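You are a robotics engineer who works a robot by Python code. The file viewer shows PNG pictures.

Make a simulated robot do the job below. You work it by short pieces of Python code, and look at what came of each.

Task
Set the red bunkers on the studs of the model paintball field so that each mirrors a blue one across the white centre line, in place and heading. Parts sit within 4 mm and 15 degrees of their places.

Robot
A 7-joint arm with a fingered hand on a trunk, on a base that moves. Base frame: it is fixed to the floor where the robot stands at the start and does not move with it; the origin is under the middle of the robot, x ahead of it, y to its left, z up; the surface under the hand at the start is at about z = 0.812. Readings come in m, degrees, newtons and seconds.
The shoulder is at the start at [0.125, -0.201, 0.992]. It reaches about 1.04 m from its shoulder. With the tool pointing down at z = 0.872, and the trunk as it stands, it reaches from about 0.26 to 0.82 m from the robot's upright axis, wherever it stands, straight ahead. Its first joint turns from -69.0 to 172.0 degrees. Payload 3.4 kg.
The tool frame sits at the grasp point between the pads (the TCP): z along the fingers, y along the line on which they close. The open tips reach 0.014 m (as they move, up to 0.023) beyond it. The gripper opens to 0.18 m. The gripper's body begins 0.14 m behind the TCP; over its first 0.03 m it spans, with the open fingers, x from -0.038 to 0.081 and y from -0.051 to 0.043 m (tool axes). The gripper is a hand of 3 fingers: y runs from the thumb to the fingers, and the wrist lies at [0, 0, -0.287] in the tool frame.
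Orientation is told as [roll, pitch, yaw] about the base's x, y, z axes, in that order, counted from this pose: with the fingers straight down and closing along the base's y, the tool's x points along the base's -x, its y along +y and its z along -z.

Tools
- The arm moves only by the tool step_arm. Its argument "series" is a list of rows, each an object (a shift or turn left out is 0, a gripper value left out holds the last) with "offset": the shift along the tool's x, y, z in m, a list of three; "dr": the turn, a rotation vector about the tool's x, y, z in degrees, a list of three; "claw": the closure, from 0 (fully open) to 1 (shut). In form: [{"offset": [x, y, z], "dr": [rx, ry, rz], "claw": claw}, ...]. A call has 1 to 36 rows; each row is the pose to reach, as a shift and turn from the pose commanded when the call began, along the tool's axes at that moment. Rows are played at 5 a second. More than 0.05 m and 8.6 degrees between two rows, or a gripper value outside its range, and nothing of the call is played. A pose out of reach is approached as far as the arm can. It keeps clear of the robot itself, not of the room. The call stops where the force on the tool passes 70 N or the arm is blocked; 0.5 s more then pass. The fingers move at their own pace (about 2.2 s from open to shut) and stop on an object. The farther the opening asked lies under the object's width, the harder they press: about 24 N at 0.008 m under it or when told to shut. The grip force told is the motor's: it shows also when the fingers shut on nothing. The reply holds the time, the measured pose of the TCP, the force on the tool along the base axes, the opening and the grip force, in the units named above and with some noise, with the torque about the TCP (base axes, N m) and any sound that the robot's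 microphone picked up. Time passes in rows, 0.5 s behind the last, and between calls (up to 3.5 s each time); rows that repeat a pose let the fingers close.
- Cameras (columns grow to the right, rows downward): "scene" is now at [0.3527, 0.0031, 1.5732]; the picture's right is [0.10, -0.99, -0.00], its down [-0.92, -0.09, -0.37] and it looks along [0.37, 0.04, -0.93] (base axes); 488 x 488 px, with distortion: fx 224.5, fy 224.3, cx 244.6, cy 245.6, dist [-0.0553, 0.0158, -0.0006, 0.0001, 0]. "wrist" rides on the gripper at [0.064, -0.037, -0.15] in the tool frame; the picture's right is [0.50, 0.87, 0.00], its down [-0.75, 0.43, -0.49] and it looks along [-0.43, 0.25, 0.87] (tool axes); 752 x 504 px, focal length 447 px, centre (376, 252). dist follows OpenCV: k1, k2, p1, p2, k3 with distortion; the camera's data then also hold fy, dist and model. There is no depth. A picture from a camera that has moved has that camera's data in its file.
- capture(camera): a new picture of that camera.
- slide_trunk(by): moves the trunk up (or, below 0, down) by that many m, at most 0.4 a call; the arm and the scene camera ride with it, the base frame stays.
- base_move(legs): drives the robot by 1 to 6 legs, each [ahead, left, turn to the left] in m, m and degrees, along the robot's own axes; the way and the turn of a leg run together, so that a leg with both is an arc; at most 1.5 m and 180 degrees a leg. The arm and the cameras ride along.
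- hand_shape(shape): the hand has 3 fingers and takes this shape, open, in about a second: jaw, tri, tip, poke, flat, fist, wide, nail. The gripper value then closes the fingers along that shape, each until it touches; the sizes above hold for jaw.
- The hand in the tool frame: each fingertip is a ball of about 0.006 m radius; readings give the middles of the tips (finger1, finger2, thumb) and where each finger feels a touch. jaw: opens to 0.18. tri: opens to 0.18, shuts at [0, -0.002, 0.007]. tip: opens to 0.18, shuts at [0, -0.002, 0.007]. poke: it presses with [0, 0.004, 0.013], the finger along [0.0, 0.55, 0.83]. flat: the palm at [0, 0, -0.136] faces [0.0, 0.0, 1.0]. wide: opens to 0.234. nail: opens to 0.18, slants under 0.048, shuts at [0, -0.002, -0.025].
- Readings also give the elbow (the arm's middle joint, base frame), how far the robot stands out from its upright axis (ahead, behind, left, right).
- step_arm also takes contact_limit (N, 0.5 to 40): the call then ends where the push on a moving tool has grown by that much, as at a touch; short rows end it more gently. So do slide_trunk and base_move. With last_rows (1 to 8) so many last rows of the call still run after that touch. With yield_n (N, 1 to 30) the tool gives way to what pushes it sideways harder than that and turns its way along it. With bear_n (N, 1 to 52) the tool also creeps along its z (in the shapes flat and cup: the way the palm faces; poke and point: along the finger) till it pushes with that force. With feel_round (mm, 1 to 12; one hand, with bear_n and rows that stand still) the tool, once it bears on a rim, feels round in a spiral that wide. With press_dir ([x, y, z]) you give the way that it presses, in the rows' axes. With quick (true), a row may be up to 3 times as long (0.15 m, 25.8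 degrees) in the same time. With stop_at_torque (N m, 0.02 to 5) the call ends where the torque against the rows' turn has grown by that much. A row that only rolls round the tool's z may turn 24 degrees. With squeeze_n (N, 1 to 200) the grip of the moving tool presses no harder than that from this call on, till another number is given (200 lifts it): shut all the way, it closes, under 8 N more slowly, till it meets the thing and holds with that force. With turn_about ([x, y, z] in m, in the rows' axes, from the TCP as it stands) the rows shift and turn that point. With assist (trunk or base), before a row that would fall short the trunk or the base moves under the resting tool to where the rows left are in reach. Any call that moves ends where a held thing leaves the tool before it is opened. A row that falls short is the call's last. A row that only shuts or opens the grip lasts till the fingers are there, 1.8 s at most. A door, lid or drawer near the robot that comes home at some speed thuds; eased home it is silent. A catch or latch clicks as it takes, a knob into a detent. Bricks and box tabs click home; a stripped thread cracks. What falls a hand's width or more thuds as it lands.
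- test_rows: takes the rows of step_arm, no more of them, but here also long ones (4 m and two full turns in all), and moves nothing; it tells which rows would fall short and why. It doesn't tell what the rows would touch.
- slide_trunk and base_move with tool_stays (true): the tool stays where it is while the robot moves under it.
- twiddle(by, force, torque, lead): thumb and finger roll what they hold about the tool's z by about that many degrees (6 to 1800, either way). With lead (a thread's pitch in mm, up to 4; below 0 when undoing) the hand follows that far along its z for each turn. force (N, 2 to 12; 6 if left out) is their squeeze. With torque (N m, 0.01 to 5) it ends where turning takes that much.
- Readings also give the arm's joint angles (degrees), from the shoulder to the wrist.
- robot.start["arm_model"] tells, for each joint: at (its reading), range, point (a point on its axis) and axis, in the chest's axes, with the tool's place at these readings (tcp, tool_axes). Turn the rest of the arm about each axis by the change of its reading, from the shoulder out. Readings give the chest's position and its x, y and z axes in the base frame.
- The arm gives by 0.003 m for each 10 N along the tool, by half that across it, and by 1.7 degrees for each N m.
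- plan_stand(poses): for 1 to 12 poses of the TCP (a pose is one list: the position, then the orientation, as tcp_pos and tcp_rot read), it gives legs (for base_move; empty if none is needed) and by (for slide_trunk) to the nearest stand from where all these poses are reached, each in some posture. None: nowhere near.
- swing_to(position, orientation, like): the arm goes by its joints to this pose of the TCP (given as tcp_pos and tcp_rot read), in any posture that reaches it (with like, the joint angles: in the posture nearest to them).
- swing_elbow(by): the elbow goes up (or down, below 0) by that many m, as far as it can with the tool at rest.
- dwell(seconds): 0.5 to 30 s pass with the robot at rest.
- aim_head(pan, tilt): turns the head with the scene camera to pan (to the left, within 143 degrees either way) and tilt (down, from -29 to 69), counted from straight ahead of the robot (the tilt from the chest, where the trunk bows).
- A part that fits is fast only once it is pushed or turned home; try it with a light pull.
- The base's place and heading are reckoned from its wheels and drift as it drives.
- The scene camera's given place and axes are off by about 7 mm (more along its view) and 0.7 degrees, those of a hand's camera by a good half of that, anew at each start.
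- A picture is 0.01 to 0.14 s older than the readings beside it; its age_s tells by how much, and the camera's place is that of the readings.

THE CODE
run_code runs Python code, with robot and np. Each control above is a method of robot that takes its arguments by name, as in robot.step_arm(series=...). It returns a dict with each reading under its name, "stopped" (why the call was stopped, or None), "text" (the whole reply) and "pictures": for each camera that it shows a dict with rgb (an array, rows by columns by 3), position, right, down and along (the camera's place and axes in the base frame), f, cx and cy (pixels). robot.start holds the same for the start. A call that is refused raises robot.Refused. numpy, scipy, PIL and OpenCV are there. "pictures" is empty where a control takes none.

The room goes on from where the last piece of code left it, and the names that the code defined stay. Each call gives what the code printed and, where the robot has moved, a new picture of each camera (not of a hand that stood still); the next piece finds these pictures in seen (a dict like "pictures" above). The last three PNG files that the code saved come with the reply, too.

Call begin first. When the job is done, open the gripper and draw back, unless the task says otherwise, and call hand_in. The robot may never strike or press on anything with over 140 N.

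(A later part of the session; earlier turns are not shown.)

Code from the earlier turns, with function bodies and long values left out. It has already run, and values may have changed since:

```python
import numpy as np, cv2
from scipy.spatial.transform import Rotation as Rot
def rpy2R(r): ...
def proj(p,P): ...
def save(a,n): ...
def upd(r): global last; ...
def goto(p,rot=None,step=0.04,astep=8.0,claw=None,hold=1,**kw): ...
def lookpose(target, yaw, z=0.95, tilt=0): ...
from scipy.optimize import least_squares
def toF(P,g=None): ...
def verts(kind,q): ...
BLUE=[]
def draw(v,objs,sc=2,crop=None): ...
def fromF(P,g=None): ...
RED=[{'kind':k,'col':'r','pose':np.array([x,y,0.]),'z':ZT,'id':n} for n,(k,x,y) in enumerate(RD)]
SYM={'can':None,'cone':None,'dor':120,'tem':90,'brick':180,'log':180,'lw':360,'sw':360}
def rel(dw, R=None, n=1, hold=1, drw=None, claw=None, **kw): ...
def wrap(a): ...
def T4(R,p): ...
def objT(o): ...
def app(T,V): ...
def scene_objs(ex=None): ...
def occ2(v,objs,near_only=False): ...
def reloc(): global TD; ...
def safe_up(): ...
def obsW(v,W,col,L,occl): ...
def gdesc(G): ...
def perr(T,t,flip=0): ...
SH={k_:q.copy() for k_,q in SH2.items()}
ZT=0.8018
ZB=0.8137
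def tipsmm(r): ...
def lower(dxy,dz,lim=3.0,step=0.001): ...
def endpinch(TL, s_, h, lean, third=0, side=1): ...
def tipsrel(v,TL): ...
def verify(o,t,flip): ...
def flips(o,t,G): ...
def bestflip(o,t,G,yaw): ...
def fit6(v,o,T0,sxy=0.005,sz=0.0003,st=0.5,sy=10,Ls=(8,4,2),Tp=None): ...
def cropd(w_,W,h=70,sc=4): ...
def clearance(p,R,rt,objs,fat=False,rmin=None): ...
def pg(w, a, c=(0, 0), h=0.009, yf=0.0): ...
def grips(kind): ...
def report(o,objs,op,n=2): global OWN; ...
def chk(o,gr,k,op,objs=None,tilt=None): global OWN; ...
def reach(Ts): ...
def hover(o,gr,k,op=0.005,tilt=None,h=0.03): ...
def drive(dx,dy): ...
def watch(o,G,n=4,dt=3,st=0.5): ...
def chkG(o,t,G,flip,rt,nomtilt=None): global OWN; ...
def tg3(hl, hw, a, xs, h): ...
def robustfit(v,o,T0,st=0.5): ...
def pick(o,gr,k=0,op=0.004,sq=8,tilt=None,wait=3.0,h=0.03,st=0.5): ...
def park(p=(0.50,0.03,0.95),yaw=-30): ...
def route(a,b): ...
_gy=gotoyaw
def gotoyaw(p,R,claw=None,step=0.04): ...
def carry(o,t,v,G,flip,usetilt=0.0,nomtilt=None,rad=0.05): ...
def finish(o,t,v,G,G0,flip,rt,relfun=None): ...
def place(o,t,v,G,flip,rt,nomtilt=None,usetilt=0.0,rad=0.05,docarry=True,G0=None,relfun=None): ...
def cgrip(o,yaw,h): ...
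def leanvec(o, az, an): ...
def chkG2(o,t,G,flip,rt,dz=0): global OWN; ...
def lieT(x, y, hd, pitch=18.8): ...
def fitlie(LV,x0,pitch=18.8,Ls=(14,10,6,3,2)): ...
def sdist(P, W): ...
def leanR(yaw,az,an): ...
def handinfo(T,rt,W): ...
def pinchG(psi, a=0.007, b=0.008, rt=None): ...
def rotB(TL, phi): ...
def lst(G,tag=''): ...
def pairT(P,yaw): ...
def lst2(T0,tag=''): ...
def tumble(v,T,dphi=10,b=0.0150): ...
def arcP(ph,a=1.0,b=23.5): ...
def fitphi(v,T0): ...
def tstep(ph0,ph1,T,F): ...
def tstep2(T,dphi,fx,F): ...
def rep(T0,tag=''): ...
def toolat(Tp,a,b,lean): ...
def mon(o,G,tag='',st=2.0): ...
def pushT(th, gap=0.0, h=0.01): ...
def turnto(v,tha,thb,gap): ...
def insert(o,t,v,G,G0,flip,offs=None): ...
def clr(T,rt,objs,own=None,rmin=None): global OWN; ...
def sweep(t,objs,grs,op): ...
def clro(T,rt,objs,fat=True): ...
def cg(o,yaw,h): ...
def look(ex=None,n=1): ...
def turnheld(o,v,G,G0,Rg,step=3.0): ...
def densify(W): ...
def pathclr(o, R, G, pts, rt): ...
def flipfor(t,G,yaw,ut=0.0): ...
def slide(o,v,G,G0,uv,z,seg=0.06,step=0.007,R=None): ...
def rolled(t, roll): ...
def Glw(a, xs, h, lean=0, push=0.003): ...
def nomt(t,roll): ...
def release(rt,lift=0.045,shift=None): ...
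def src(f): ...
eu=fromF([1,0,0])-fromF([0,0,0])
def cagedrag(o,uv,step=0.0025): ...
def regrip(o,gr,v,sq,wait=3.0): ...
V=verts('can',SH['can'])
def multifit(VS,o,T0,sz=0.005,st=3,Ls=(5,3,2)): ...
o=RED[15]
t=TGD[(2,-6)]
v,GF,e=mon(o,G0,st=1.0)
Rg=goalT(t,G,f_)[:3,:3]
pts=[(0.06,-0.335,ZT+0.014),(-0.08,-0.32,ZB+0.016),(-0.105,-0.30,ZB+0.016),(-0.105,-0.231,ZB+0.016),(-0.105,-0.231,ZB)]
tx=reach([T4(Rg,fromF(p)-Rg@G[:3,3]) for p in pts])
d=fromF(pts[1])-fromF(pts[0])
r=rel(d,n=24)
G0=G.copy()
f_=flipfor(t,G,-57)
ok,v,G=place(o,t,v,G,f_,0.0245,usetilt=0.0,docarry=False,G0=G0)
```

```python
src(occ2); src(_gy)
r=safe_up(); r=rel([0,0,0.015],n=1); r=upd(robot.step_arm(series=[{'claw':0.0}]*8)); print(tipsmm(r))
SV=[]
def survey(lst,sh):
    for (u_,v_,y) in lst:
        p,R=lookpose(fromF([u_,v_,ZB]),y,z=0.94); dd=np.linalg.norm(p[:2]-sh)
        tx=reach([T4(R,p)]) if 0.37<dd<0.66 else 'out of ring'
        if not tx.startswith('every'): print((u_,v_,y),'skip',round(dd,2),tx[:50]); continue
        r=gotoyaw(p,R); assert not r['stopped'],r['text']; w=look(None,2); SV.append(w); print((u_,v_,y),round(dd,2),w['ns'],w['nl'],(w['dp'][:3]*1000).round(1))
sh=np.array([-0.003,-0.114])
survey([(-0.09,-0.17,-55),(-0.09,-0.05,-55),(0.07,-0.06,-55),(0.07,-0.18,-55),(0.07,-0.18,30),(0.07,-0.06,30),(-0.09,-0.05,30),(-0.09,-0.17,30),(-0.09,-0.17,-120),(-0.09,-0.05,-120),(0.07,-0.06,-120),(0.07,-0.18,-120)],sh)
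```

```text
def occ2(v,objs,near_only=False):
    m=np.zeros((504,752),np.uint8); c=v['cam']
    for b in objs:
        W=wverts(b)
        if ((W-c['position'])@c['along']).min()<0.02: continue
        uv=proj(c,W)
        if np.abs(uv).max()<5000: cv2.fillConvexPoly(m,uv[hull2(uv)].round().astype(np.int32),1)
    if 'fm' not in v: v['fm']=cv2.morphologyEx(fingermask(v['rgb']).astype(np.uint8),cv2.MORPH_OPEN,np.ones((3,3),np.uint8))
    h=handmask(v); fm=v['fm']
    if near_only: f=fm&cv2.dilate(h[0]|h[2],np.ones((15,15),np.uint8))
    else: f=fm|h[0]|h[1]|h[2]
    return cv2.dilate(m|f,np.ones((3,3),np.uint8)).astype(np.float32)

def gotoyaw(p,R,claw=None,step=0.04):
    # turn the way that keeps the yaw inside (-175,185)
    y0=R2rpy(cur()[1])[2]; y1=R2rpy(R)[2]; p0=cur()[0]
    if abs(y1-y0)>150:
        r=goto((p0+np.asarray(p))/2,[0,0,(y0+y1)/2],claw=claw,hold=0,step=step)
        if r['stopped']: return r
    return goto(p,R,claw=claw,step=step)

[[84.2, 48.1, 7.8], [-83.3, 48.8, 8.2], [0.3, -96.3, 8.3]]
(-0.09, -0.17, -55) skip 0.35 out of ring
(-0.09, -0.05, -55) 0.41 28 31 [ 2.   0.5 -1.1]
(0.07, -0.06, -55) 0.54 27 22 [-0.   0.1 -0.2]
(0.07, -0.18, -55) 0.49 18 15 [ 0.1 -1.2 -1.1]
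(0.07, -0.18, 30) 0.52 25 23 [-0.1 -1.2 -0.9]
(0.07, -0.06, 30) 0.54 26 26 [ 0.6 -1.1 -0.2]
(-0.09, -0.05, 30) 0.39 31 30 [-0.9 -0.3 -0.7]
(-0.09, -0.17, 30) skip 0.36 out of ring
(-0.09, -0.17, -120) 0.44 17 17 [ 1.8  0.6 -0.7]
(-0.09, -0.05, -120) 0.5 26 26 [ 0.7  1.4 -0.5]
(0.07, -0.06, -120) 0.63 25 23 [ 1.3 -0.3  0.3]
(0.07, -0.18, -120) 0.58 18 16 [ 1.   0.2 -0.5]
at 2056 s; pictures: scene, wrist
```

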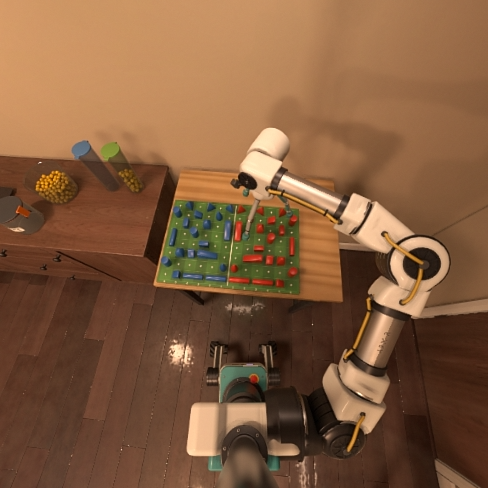

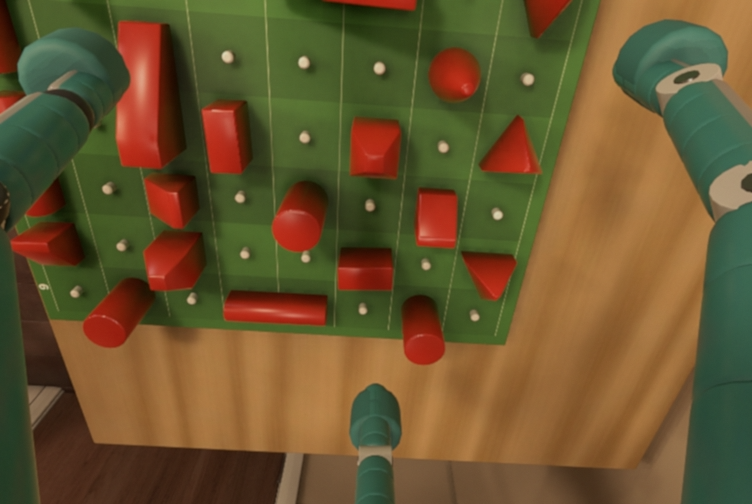

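```python
r=gotoyaw((0.47,-0.03,0.96),rpy2R([0,0,-50])); drive(0.02,0.17)
sh=np.array([0.017,0.056])
survey([(-0.09,0.05,-55),(-0.09,0.17,-55),(0.08,0.16,-55),(0.08,0.05,-55),(0.08,0.05,20),(0.08,0.16,20),(-0.07,0.17,20),(-0.07,0.05,20),(-0.09,0.0,-120),(-0.09,0.12,-120),(0.06,0.04,-120),(-0.10,-0.15,-100)],sh)
```

```text
drive None [-0.1081, 0.2551, -0.4]
reloc 27 0.12 [ 2.1 -0.9  1.2  1.3  0.4 -2.4] TD [4.1 0.4 0. ] 0.42
(-0.09, 0.05, -55) skip 0.37 out of ring
(-0.09, 0.17, -55) 0.44 28 24 [-0.3 -1.6 -0.8]
(0.08, 0.16, -55) 0.57 23 22 [ 0.7 -0.  -0.9]
(0.08, 0.05, -55) 0.52 31 25 [ 0.4  0.6 -1.6]
(0.08, 0.05, 20) 0.52 25 21 [ 0.4 -0.2 -0.5]
(0.08, 0.16, 20) 0.55 18 16 [ 0.6 -0.7 -0.9]
(-0.07, 0.17, 20) 0.42 20 19 [-0.4  0.3 -1.3]
(-0.07, 0.05, 20) 0.37 26 26 [-0.6  0.4 -1.2]
(-0.09, 0.0, -120) 0.43 27 30 [-0.8 -0.6 -0.7]
(-0.09, 0.12, -120) 0.5 29 28 [ 0.3 -0.5 -0.7]
(0.06, 0.04, -120) 0.58 29 31 [ 0.7 -0.5 -1.8]
(-0.1, -0.15, -100) skip 0.35 out of ring
at 2087 s; pictures: scene, wrist
```

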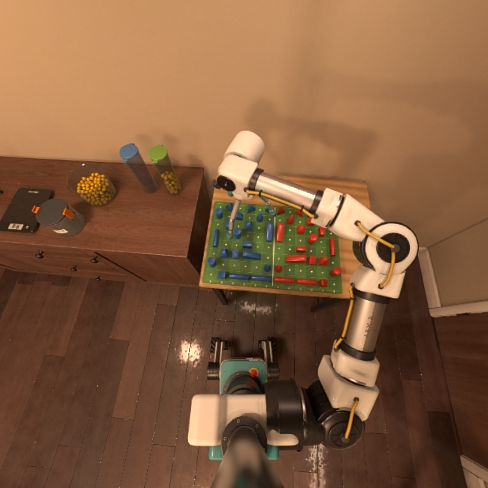

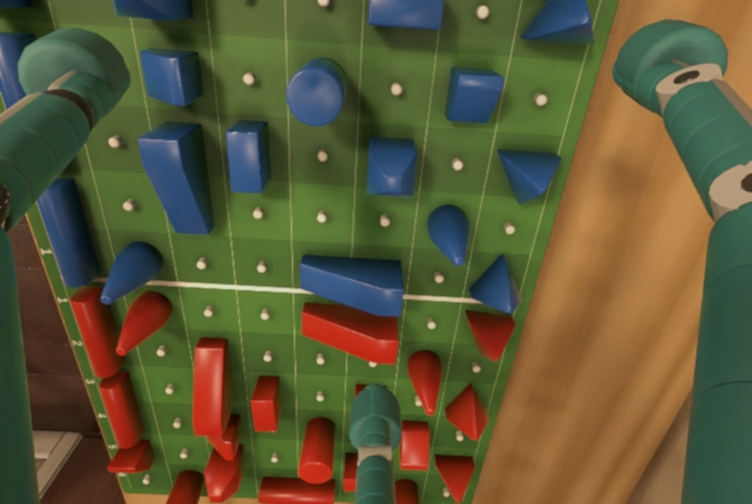

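```python
def multifit2(VS,o,T0,sz=0.004,st=4,Ls=(5,3,2)):
    V=verts(o['kind'],SH[o['kind']]); col=o['col']; VS=[v for v in VS if ((T0[:3,3]-v['cam']['position'])@v['cam']['along'])>0.1 and np.all(np.abs(proj(v['cam'],T0[:3,3])-[376,252])<[370,246])]
    occ=[occ2(v,[b for b in scene_objs(o) if b['col']==col or np.linalg.norm(b['pose'][:2]-v['cam']['position'][:2])<np.linalg.norm(o['pose'][:2]-v['cam']['position'][:2])],False) for v in VS]
    sg=np.array([0.005,0.005,sz,*np.radians([st,st,15 if SYM[o['kind']] is not None else 0.01]),0.0005]); x=np.zeros(7)
    if o['kind']=='log': pass
    mk=lambda x: T4(Rot.from_rotvec(x[3:6]).as_matrix()@T0[:3,:3],T0[:3,3]+x[:3])
    for L in Ls:
        obs=[(v,obsW(v,app(mk(x),V),col,L,oc)) for v,oc in zip(VS,occ)]; obs=[(v,ob) for v,ob in obs if ob is not None]
        if not obs: return T0,None
        def rr(x):
            W=app(mk(x),V); out=[]
            for v,(a,b,fr,E,n,_,w) in obs:
                r=((proj(v['cam'],W[a]*(1-fr)+W[b]*fr)-E)*n).sum(1)+x[6]*1000; out.append(r-np.clip(r,0,w)*0.95)
            return np.concatenate(out)
        def f(x):
            r=rr(x); return np.r_[np.sign(r)*np.sqrt(0.5*(np.sqrt(1+r*r/0.25)-1))/1.5,x/sg]
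        x=least_squares(f,x,x_scale=0.001).x
    r=rr(x); return mk(x),(len(obs),len(r),round(float(np.median(np.abs(r))),2),round(float(x[6]*1000),2))
FIN={}
for b in RED+BLUE: FIN[id(b)]=multifit2(SV,b,objT(b))
th0=np.degrees(np.arctan2(eu[1],eu[0])); print(SYM)
def fd(T): 
    F=toF(T[:3,3]); return F[0]*1000,F[1]*1000,(T[2,3]-ZB)*1000,np.degrees(np.arccos(min(1,T[2,2]))),wrap(np.degrees(np.arctan2(T[1,0],T[0,0]))-th0)
for b in RED:
    T,e=FIN[id(b)]; a=fd(T)
    m=min(BLUE,key=lambda q:np.hypot(fd(FIN[id(q)][0])[0]-a[0],fd(FIN[id(q)][0])[1]+a[1])); Tb,eb=FIN[id(m)]; c=fd(Tb)
    print(f"{b['kind']:5s}/{m['kind']:5s} {str(b['tg']):10s} d=({a[0]-c[0]:5.1f},{a[1]+c[1]:5.1f}) z r/b {a[2]:5.1f}/{c[2]:5.1f} tilt {a[3]:4.1f}/{c[3]:4.1f} hd r {a[4]:7.1f} b {c[4]:7.1f} | blue moved {np.linalg.norm(Tb[:2,3]-m['pose'][:2])*1000:.1f} {wrap(c[4]+th0-np.degrees(m['pose'][2])):.1f}",e,eb)
```

```text
{'can': None, 'cone': None, 'dor': 120, 'tem': 90, 'brick': 180, 'log': 180, 'lw': 360, 'sw': 360}
log  /log   (1, -3.5)  d=(  0.2, -0.8) z r/b   0.1/  0.1 tilt  1.0/ 0.6 hd r    89.8 b    90.1 | blue moved 0.2 0.0 (9, 836, 0.13, 0.18) (8, 650, 0.13, 0.06)
log  /log   (1, -1.5)  d=(  0.1, -0.5) z r/b   0.3/ -0.0 tilt  1.1/ 0.3 hd r    90.3 b    90.1 | blue moved 0.1 0.1 (11, 1032, 0.15, 0.09) (9, 817, 0.17, 0.09)
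log  /log   (4.5, -6)  d=(  0.5, -0.7) z r/b   0.1/  0.1 tilt  0.7/ 1.0 hd r  -179.5 b     0.0 | blue moved 0.4 0.2 (11, 1211, 0.16, -0.08) (9, 704, 0.23, 0.16)
lw   /lw    (5.5, -1)  d=(  0.5, -0.3) z r/b   0.0/  0.2 tilt  0.4/ 0.3 hd r    -1.2 b     0.1 | blue moved 0.2 -0.1 (18, 1835, 0.21, 0.0) (17, 1808, 0.19, -0.01)
lw   /lw    (3, -2.5)  d=( -0.7, -0.0) z r/b   0.1/  0.0 tilt  1.0/ 0.3 hd r   -90.8 b    90.1 | blue moved 0.1 -0.0 (15, 1498, 0.2, 0.04) (15, 1243, 0.18, 0.07)
tem  /tem   (3, -5)    d=( -0.5, -1.2) z r/b   0.1/  0.1 tilt  0.3/ 0.4 hd r    90.2 b     0.3 | blue moved 0.0 0.4 (11, 682, 0.25, 0.34) (9, 583, 0.21, 0.27)
tem  /tem   (6, -3)    d=(  0.5, -0.1) z r/b   0.2/  0.1 tilt  0.3/ 0.4 hd r   -89.8 b     0.2 | blue moved 0.2 -0.2 (16, 1273, 0.19, 0.2) (16, 955, 0.18, 0.23)
sw   /sw    (3, -4)    d=( -0.4, -0.5) z r/b   0.0/ -0.1 tilt  0.9/ 0.7 hd r     0.0 b     0.2 | blue moved 0.2 0.3 (12, 623, 0.17, 0.16) (12, 638, 0.18, 0.08)
sw   /sw    (1, -5)    d=( -0.6, -1.3) z r/b  -0.1/ -0.5 tilt  0.4/ 0.9 hd r    91.5 b   -89.6 | blue moved 0.2 0.7 (8, 430, 0.11, 0.12) (5, 308, 0.13, 0.32)
sw   /sw    (7, -4)    d=(  0.3, -0.3) z r/b   0.0/  0.1 tilt  0.9/ 0.7 hd r   -90.3 b    90.5 | blue moved 0.2 0.3 (16, 985, 0.19, 0.08) (14, 665, 0.16, 0.07)
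dor  /dor   (8, -3)    d=(  0.2,  0.1) z r/b   0.1/  0.0 tilt  0.2/ 0.5 hd r    91.3 b   -89.7 | blue moved 0.2 -0.4 (15, 985, 0.21, 0.08) (13, 696, 0.15, 0.1)
dor  /dor   (8, -1)    d=( -0.5, -0.0) z r/b   0.1/  0.0 tilt  0.4/ 0.8 hd r   -95.1 b    90.2 | blue moved 0.1 -0.1 (15, 946, 0.18, -0.04) (16, 799, 0.22, 0.09)
dor  /dor   (8, -5)    d=( -0.1, -0.5) z r/b   0.1/ -0.0 tilt  0.2/ 0.6 hd r   -90.3 b    90.1 | blue moved 0.3 -0.1 (13, 775, 0.17, 0.05) (9, 436, 0.18, 0.04)
can  /can   (7, -6)    d=(  0.0, -0.1) z r/b   0.0/  0.1 tilt  0.3/ 1.0 hd r   180.0 b     4.8 | blue moved 0.4 -0.0 (12, 768, 0.21, 0.07) (8, 449, 0.2, 0.38)
can  /can   (5, -4)    d=(  0.5, -1.2) z r/b   0.2/  0.1 tilt  0.2/ 0.4 hd r  -178.5 b    -2.3 | blue moved 0.3 0.0 (16, 1110, 0.21, 0.29) (14, 628, 0.19, 0.35)
can  /can   (2, -6)    d=( -0.2, -0.4) z r/b  -0.0/ -0.3 tilt  0.7/ 0.3 hd r  -164.9 b    -7.4 | blue moved 0.3 -0.0 (9, 550, 0.22, 0.09) (6, 325, 0.14, 0.37)
cone /cone  (7, -2)    d=( -0.3, -0.8) z r/b   0.2/  0.3 tilt  0.1/ 0.3 hd r  -177.9 b     1.0 | blue moved 0.1 0.0 (17, 1150, 0.11, 0.21) (17, 950, 0.08, 0.24)
cone /cone  (2, -1)    d=(  0.5,  0.2) z r/b   0.1/  0.1 tilt  0.5/ 0.3 hd r  -163.7 b   -23.0 | blue moved 0.2 -0.0 (12, 761, 0.15, 0.3) (12, 616, 0.11, 0.24)
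brick/brick (4, -3)    d=( -0.4,  0.0) z r/b   0.3/  0.3 tilt  0.7/ 0.3 hd r    92.0 b    90.3 | blue moved 0.2 -0.2 (16, 1165, 0.19, 0.23) (15, 856, 0.2, 0.31)
brick/brick (6, -5)    d=( -0.3, -0.9) z r/b   0.3/  0.2 tilt  0.5/ 1.1 hd r     3.2 b    -0.4 | blue moved 0.5 -0.7 (14, 779, 0.18, 0.35) (9, 536, 0.21, 0.34)
at 2087 s; pictures: none, as the robot has not moved
```

```python
def mirrored(b):
    W=app(FIN[id(b)][0],verts(b['kind'],SH[b['kind']])); F=toF(W); F[:,1]*=-1; return np.array([fromF(f) for f in F])
M=[mirrored(b) for b in BLUE]
save(np.vstack([draw(SV[0],M,2)[:,:],]),'a.png'); save(draw(SV[3],M,2),'b.png')
r=gotoyaw((0.50,0.02,1.0),rpy2R([0,0,-40]),claw=0.0); print(r['stopped'])
tx=reach([T4(rpy2R([0,0,-40]),[0.42,-0.20,1.02])]); print(tx)
if tx.startswith('every'): r=goto((0.42,-0.20,1.02),[0,0,-40],claw=0.0)
print(r['text'])
save(robot.start['pictures']['scene']['rgb'],'c.png')
```

```text
None
every row is in reach
time: 2092.6
tcp_pos: [0.414, -0.2061, 1.0217]
tcp_rot: [-0.1, -0.1, -40.5]
force: [0.4, -0.2, -0.2]
moment: [0.04, 0.01, -0.01]
finger_gap: 0.1799
finger_force: 0.1
shape: tip
fingertips: [[0.0842, 0.0481, 0.0078], [-0.0833, 0.0488, 0.0082], [0.0003, -0.0963, 0.0083]]
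joint angles: [150.5, 71.5, -103.0, 103.8, 111.4, -115.6, -14.3]
elbow: [0.096, -0.3018, 1.1498]
joints allow a turn about the tool's z of: [190.0, -150.0]
trunk travel left (down, up): [-0.155, 0.387]
robot x, y, heading: [-0.1081, 0.2553, -0.4]
stands out: [0.63, 0.285, 0.271, 0.636]
chest position: [-0.0263, 0.2497, 1.0512]
chest axes: [[0.9646, -0.0058, -0.2638], [0.0076, 1.0, 0.0059], [0.2638, -0.0077, 0.9646]]
head pan, tilt: [-0.1, 68.0]
at 2093 s; pictures: scene, wrist, a.png, b.png, c.png
```

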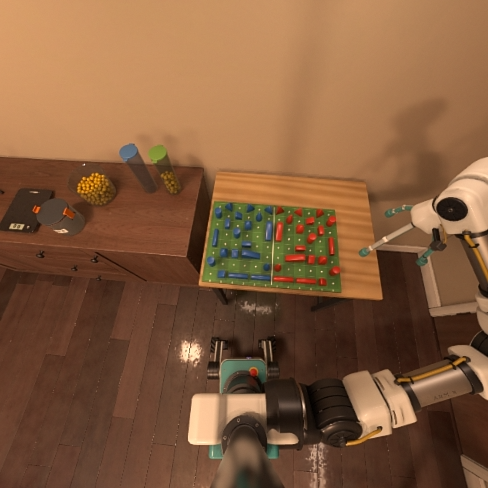

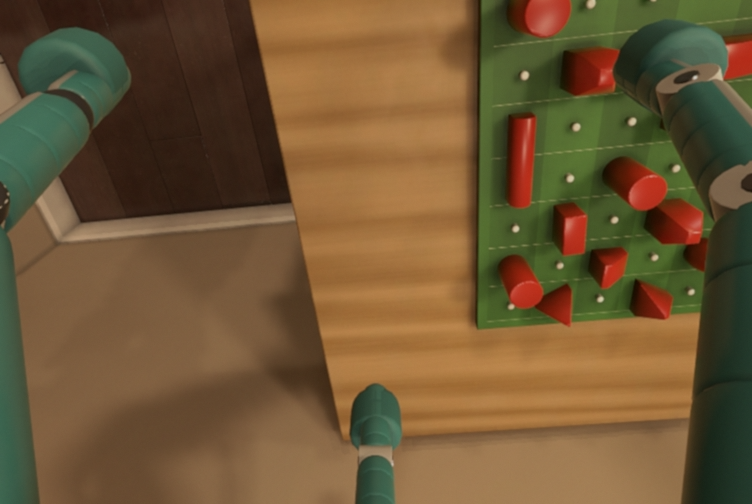

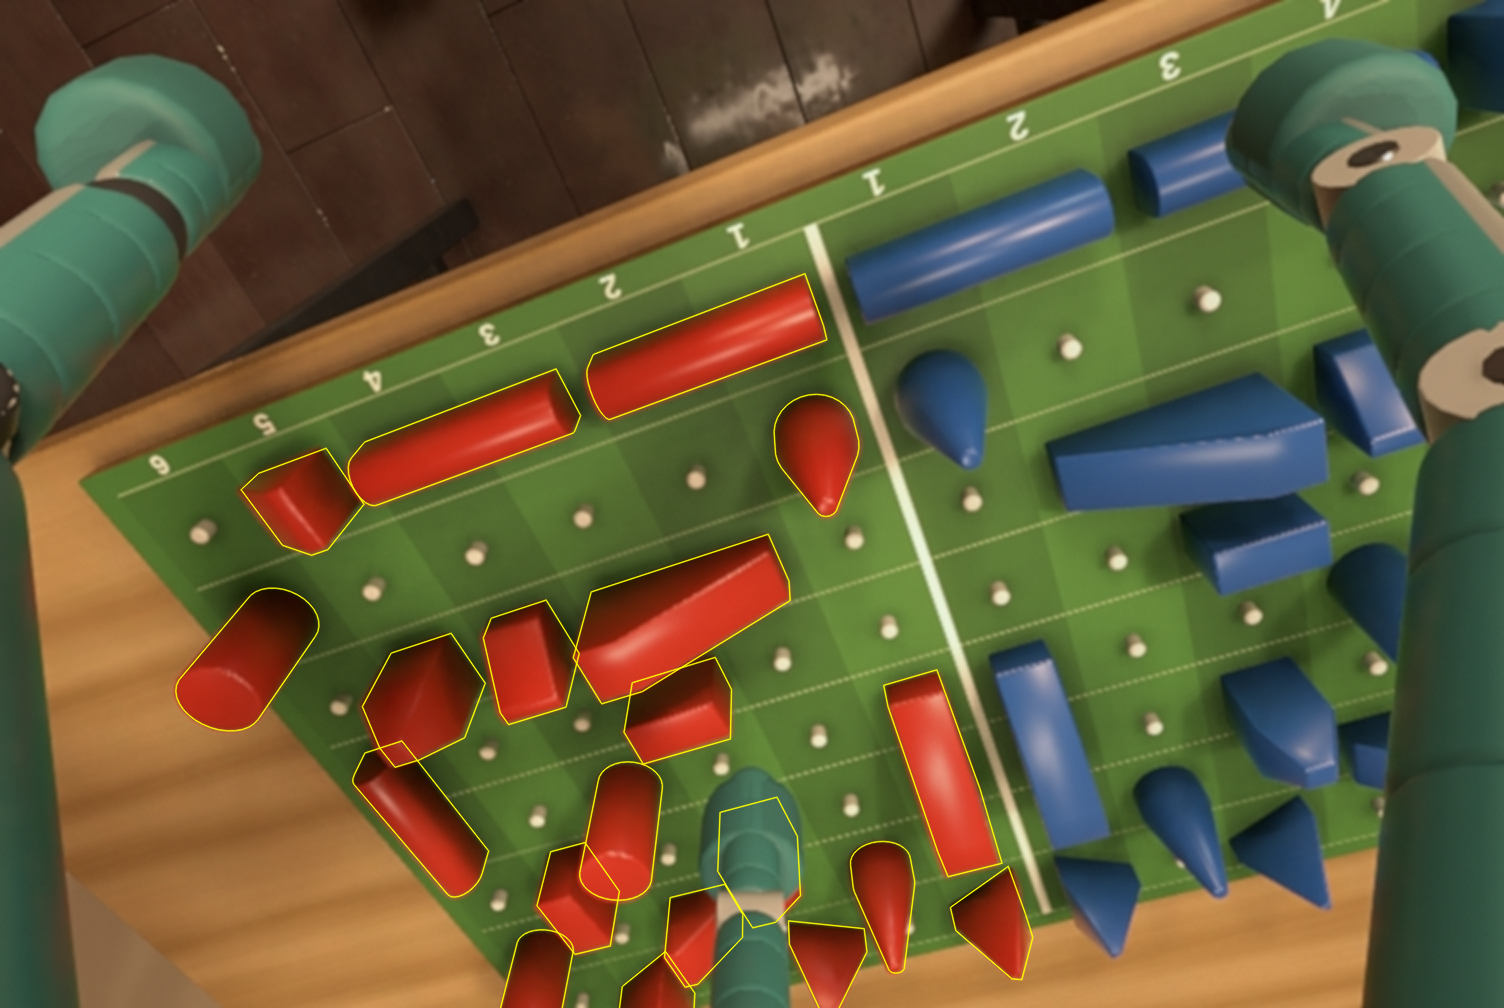

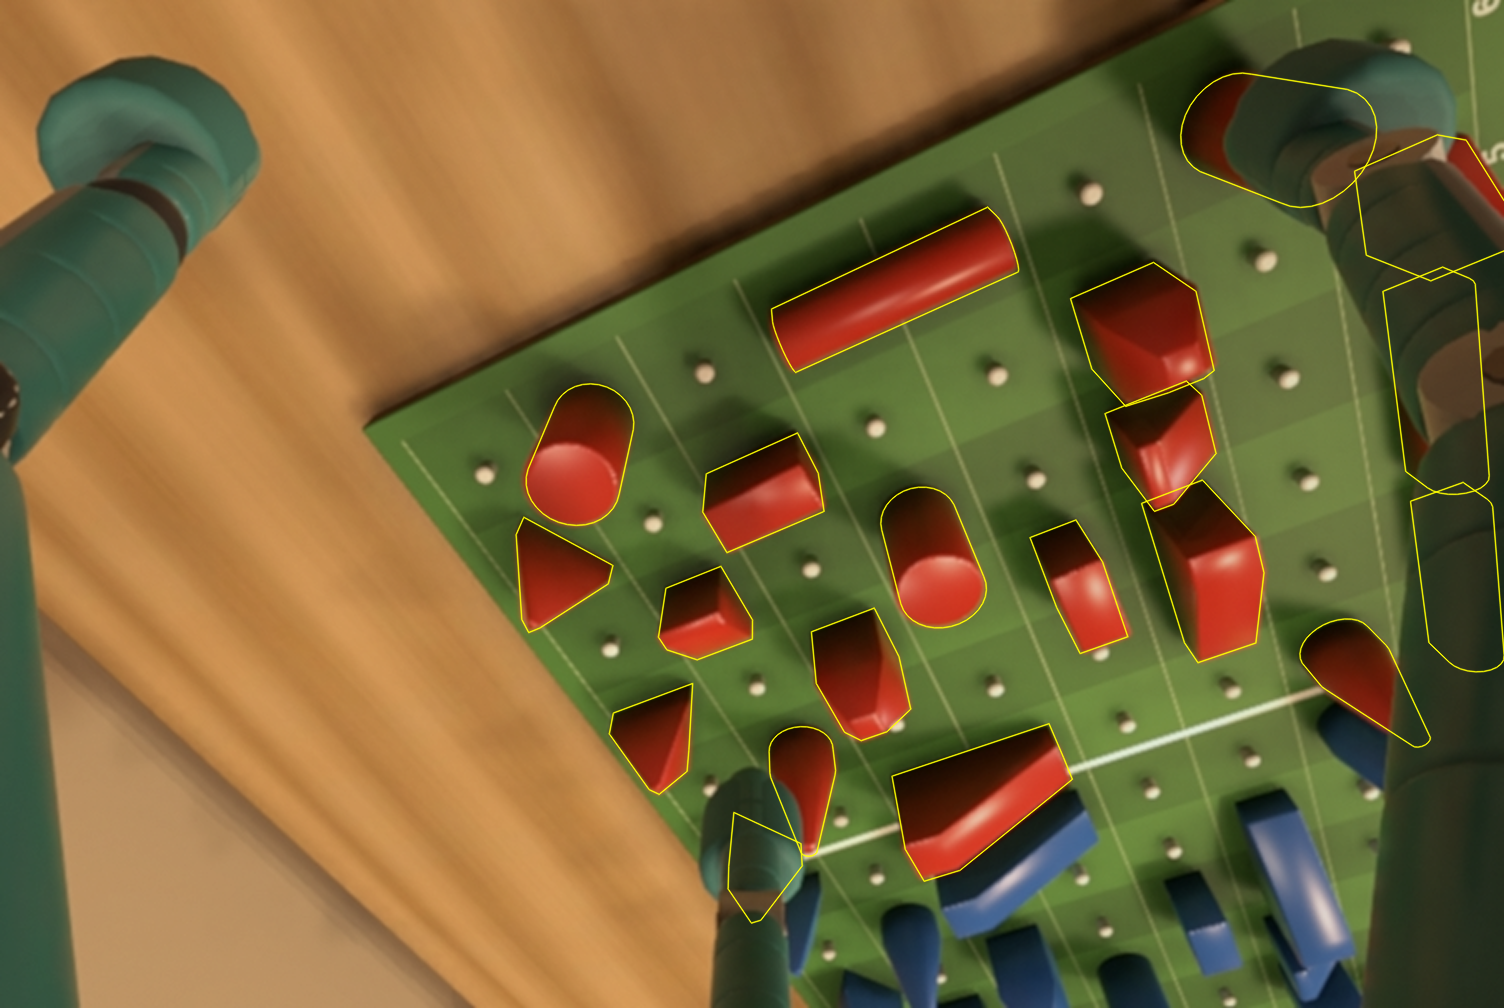

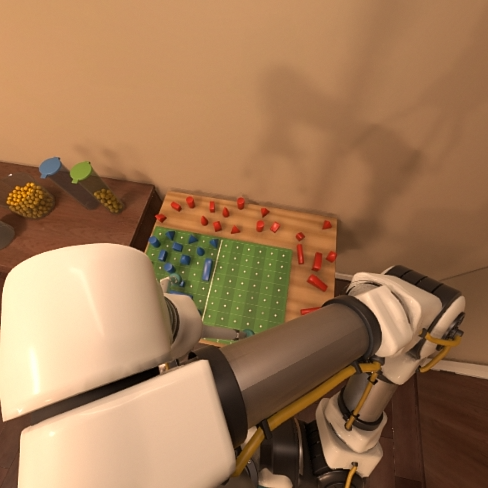

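Request:
hand_in()

```text
Handed in.
```

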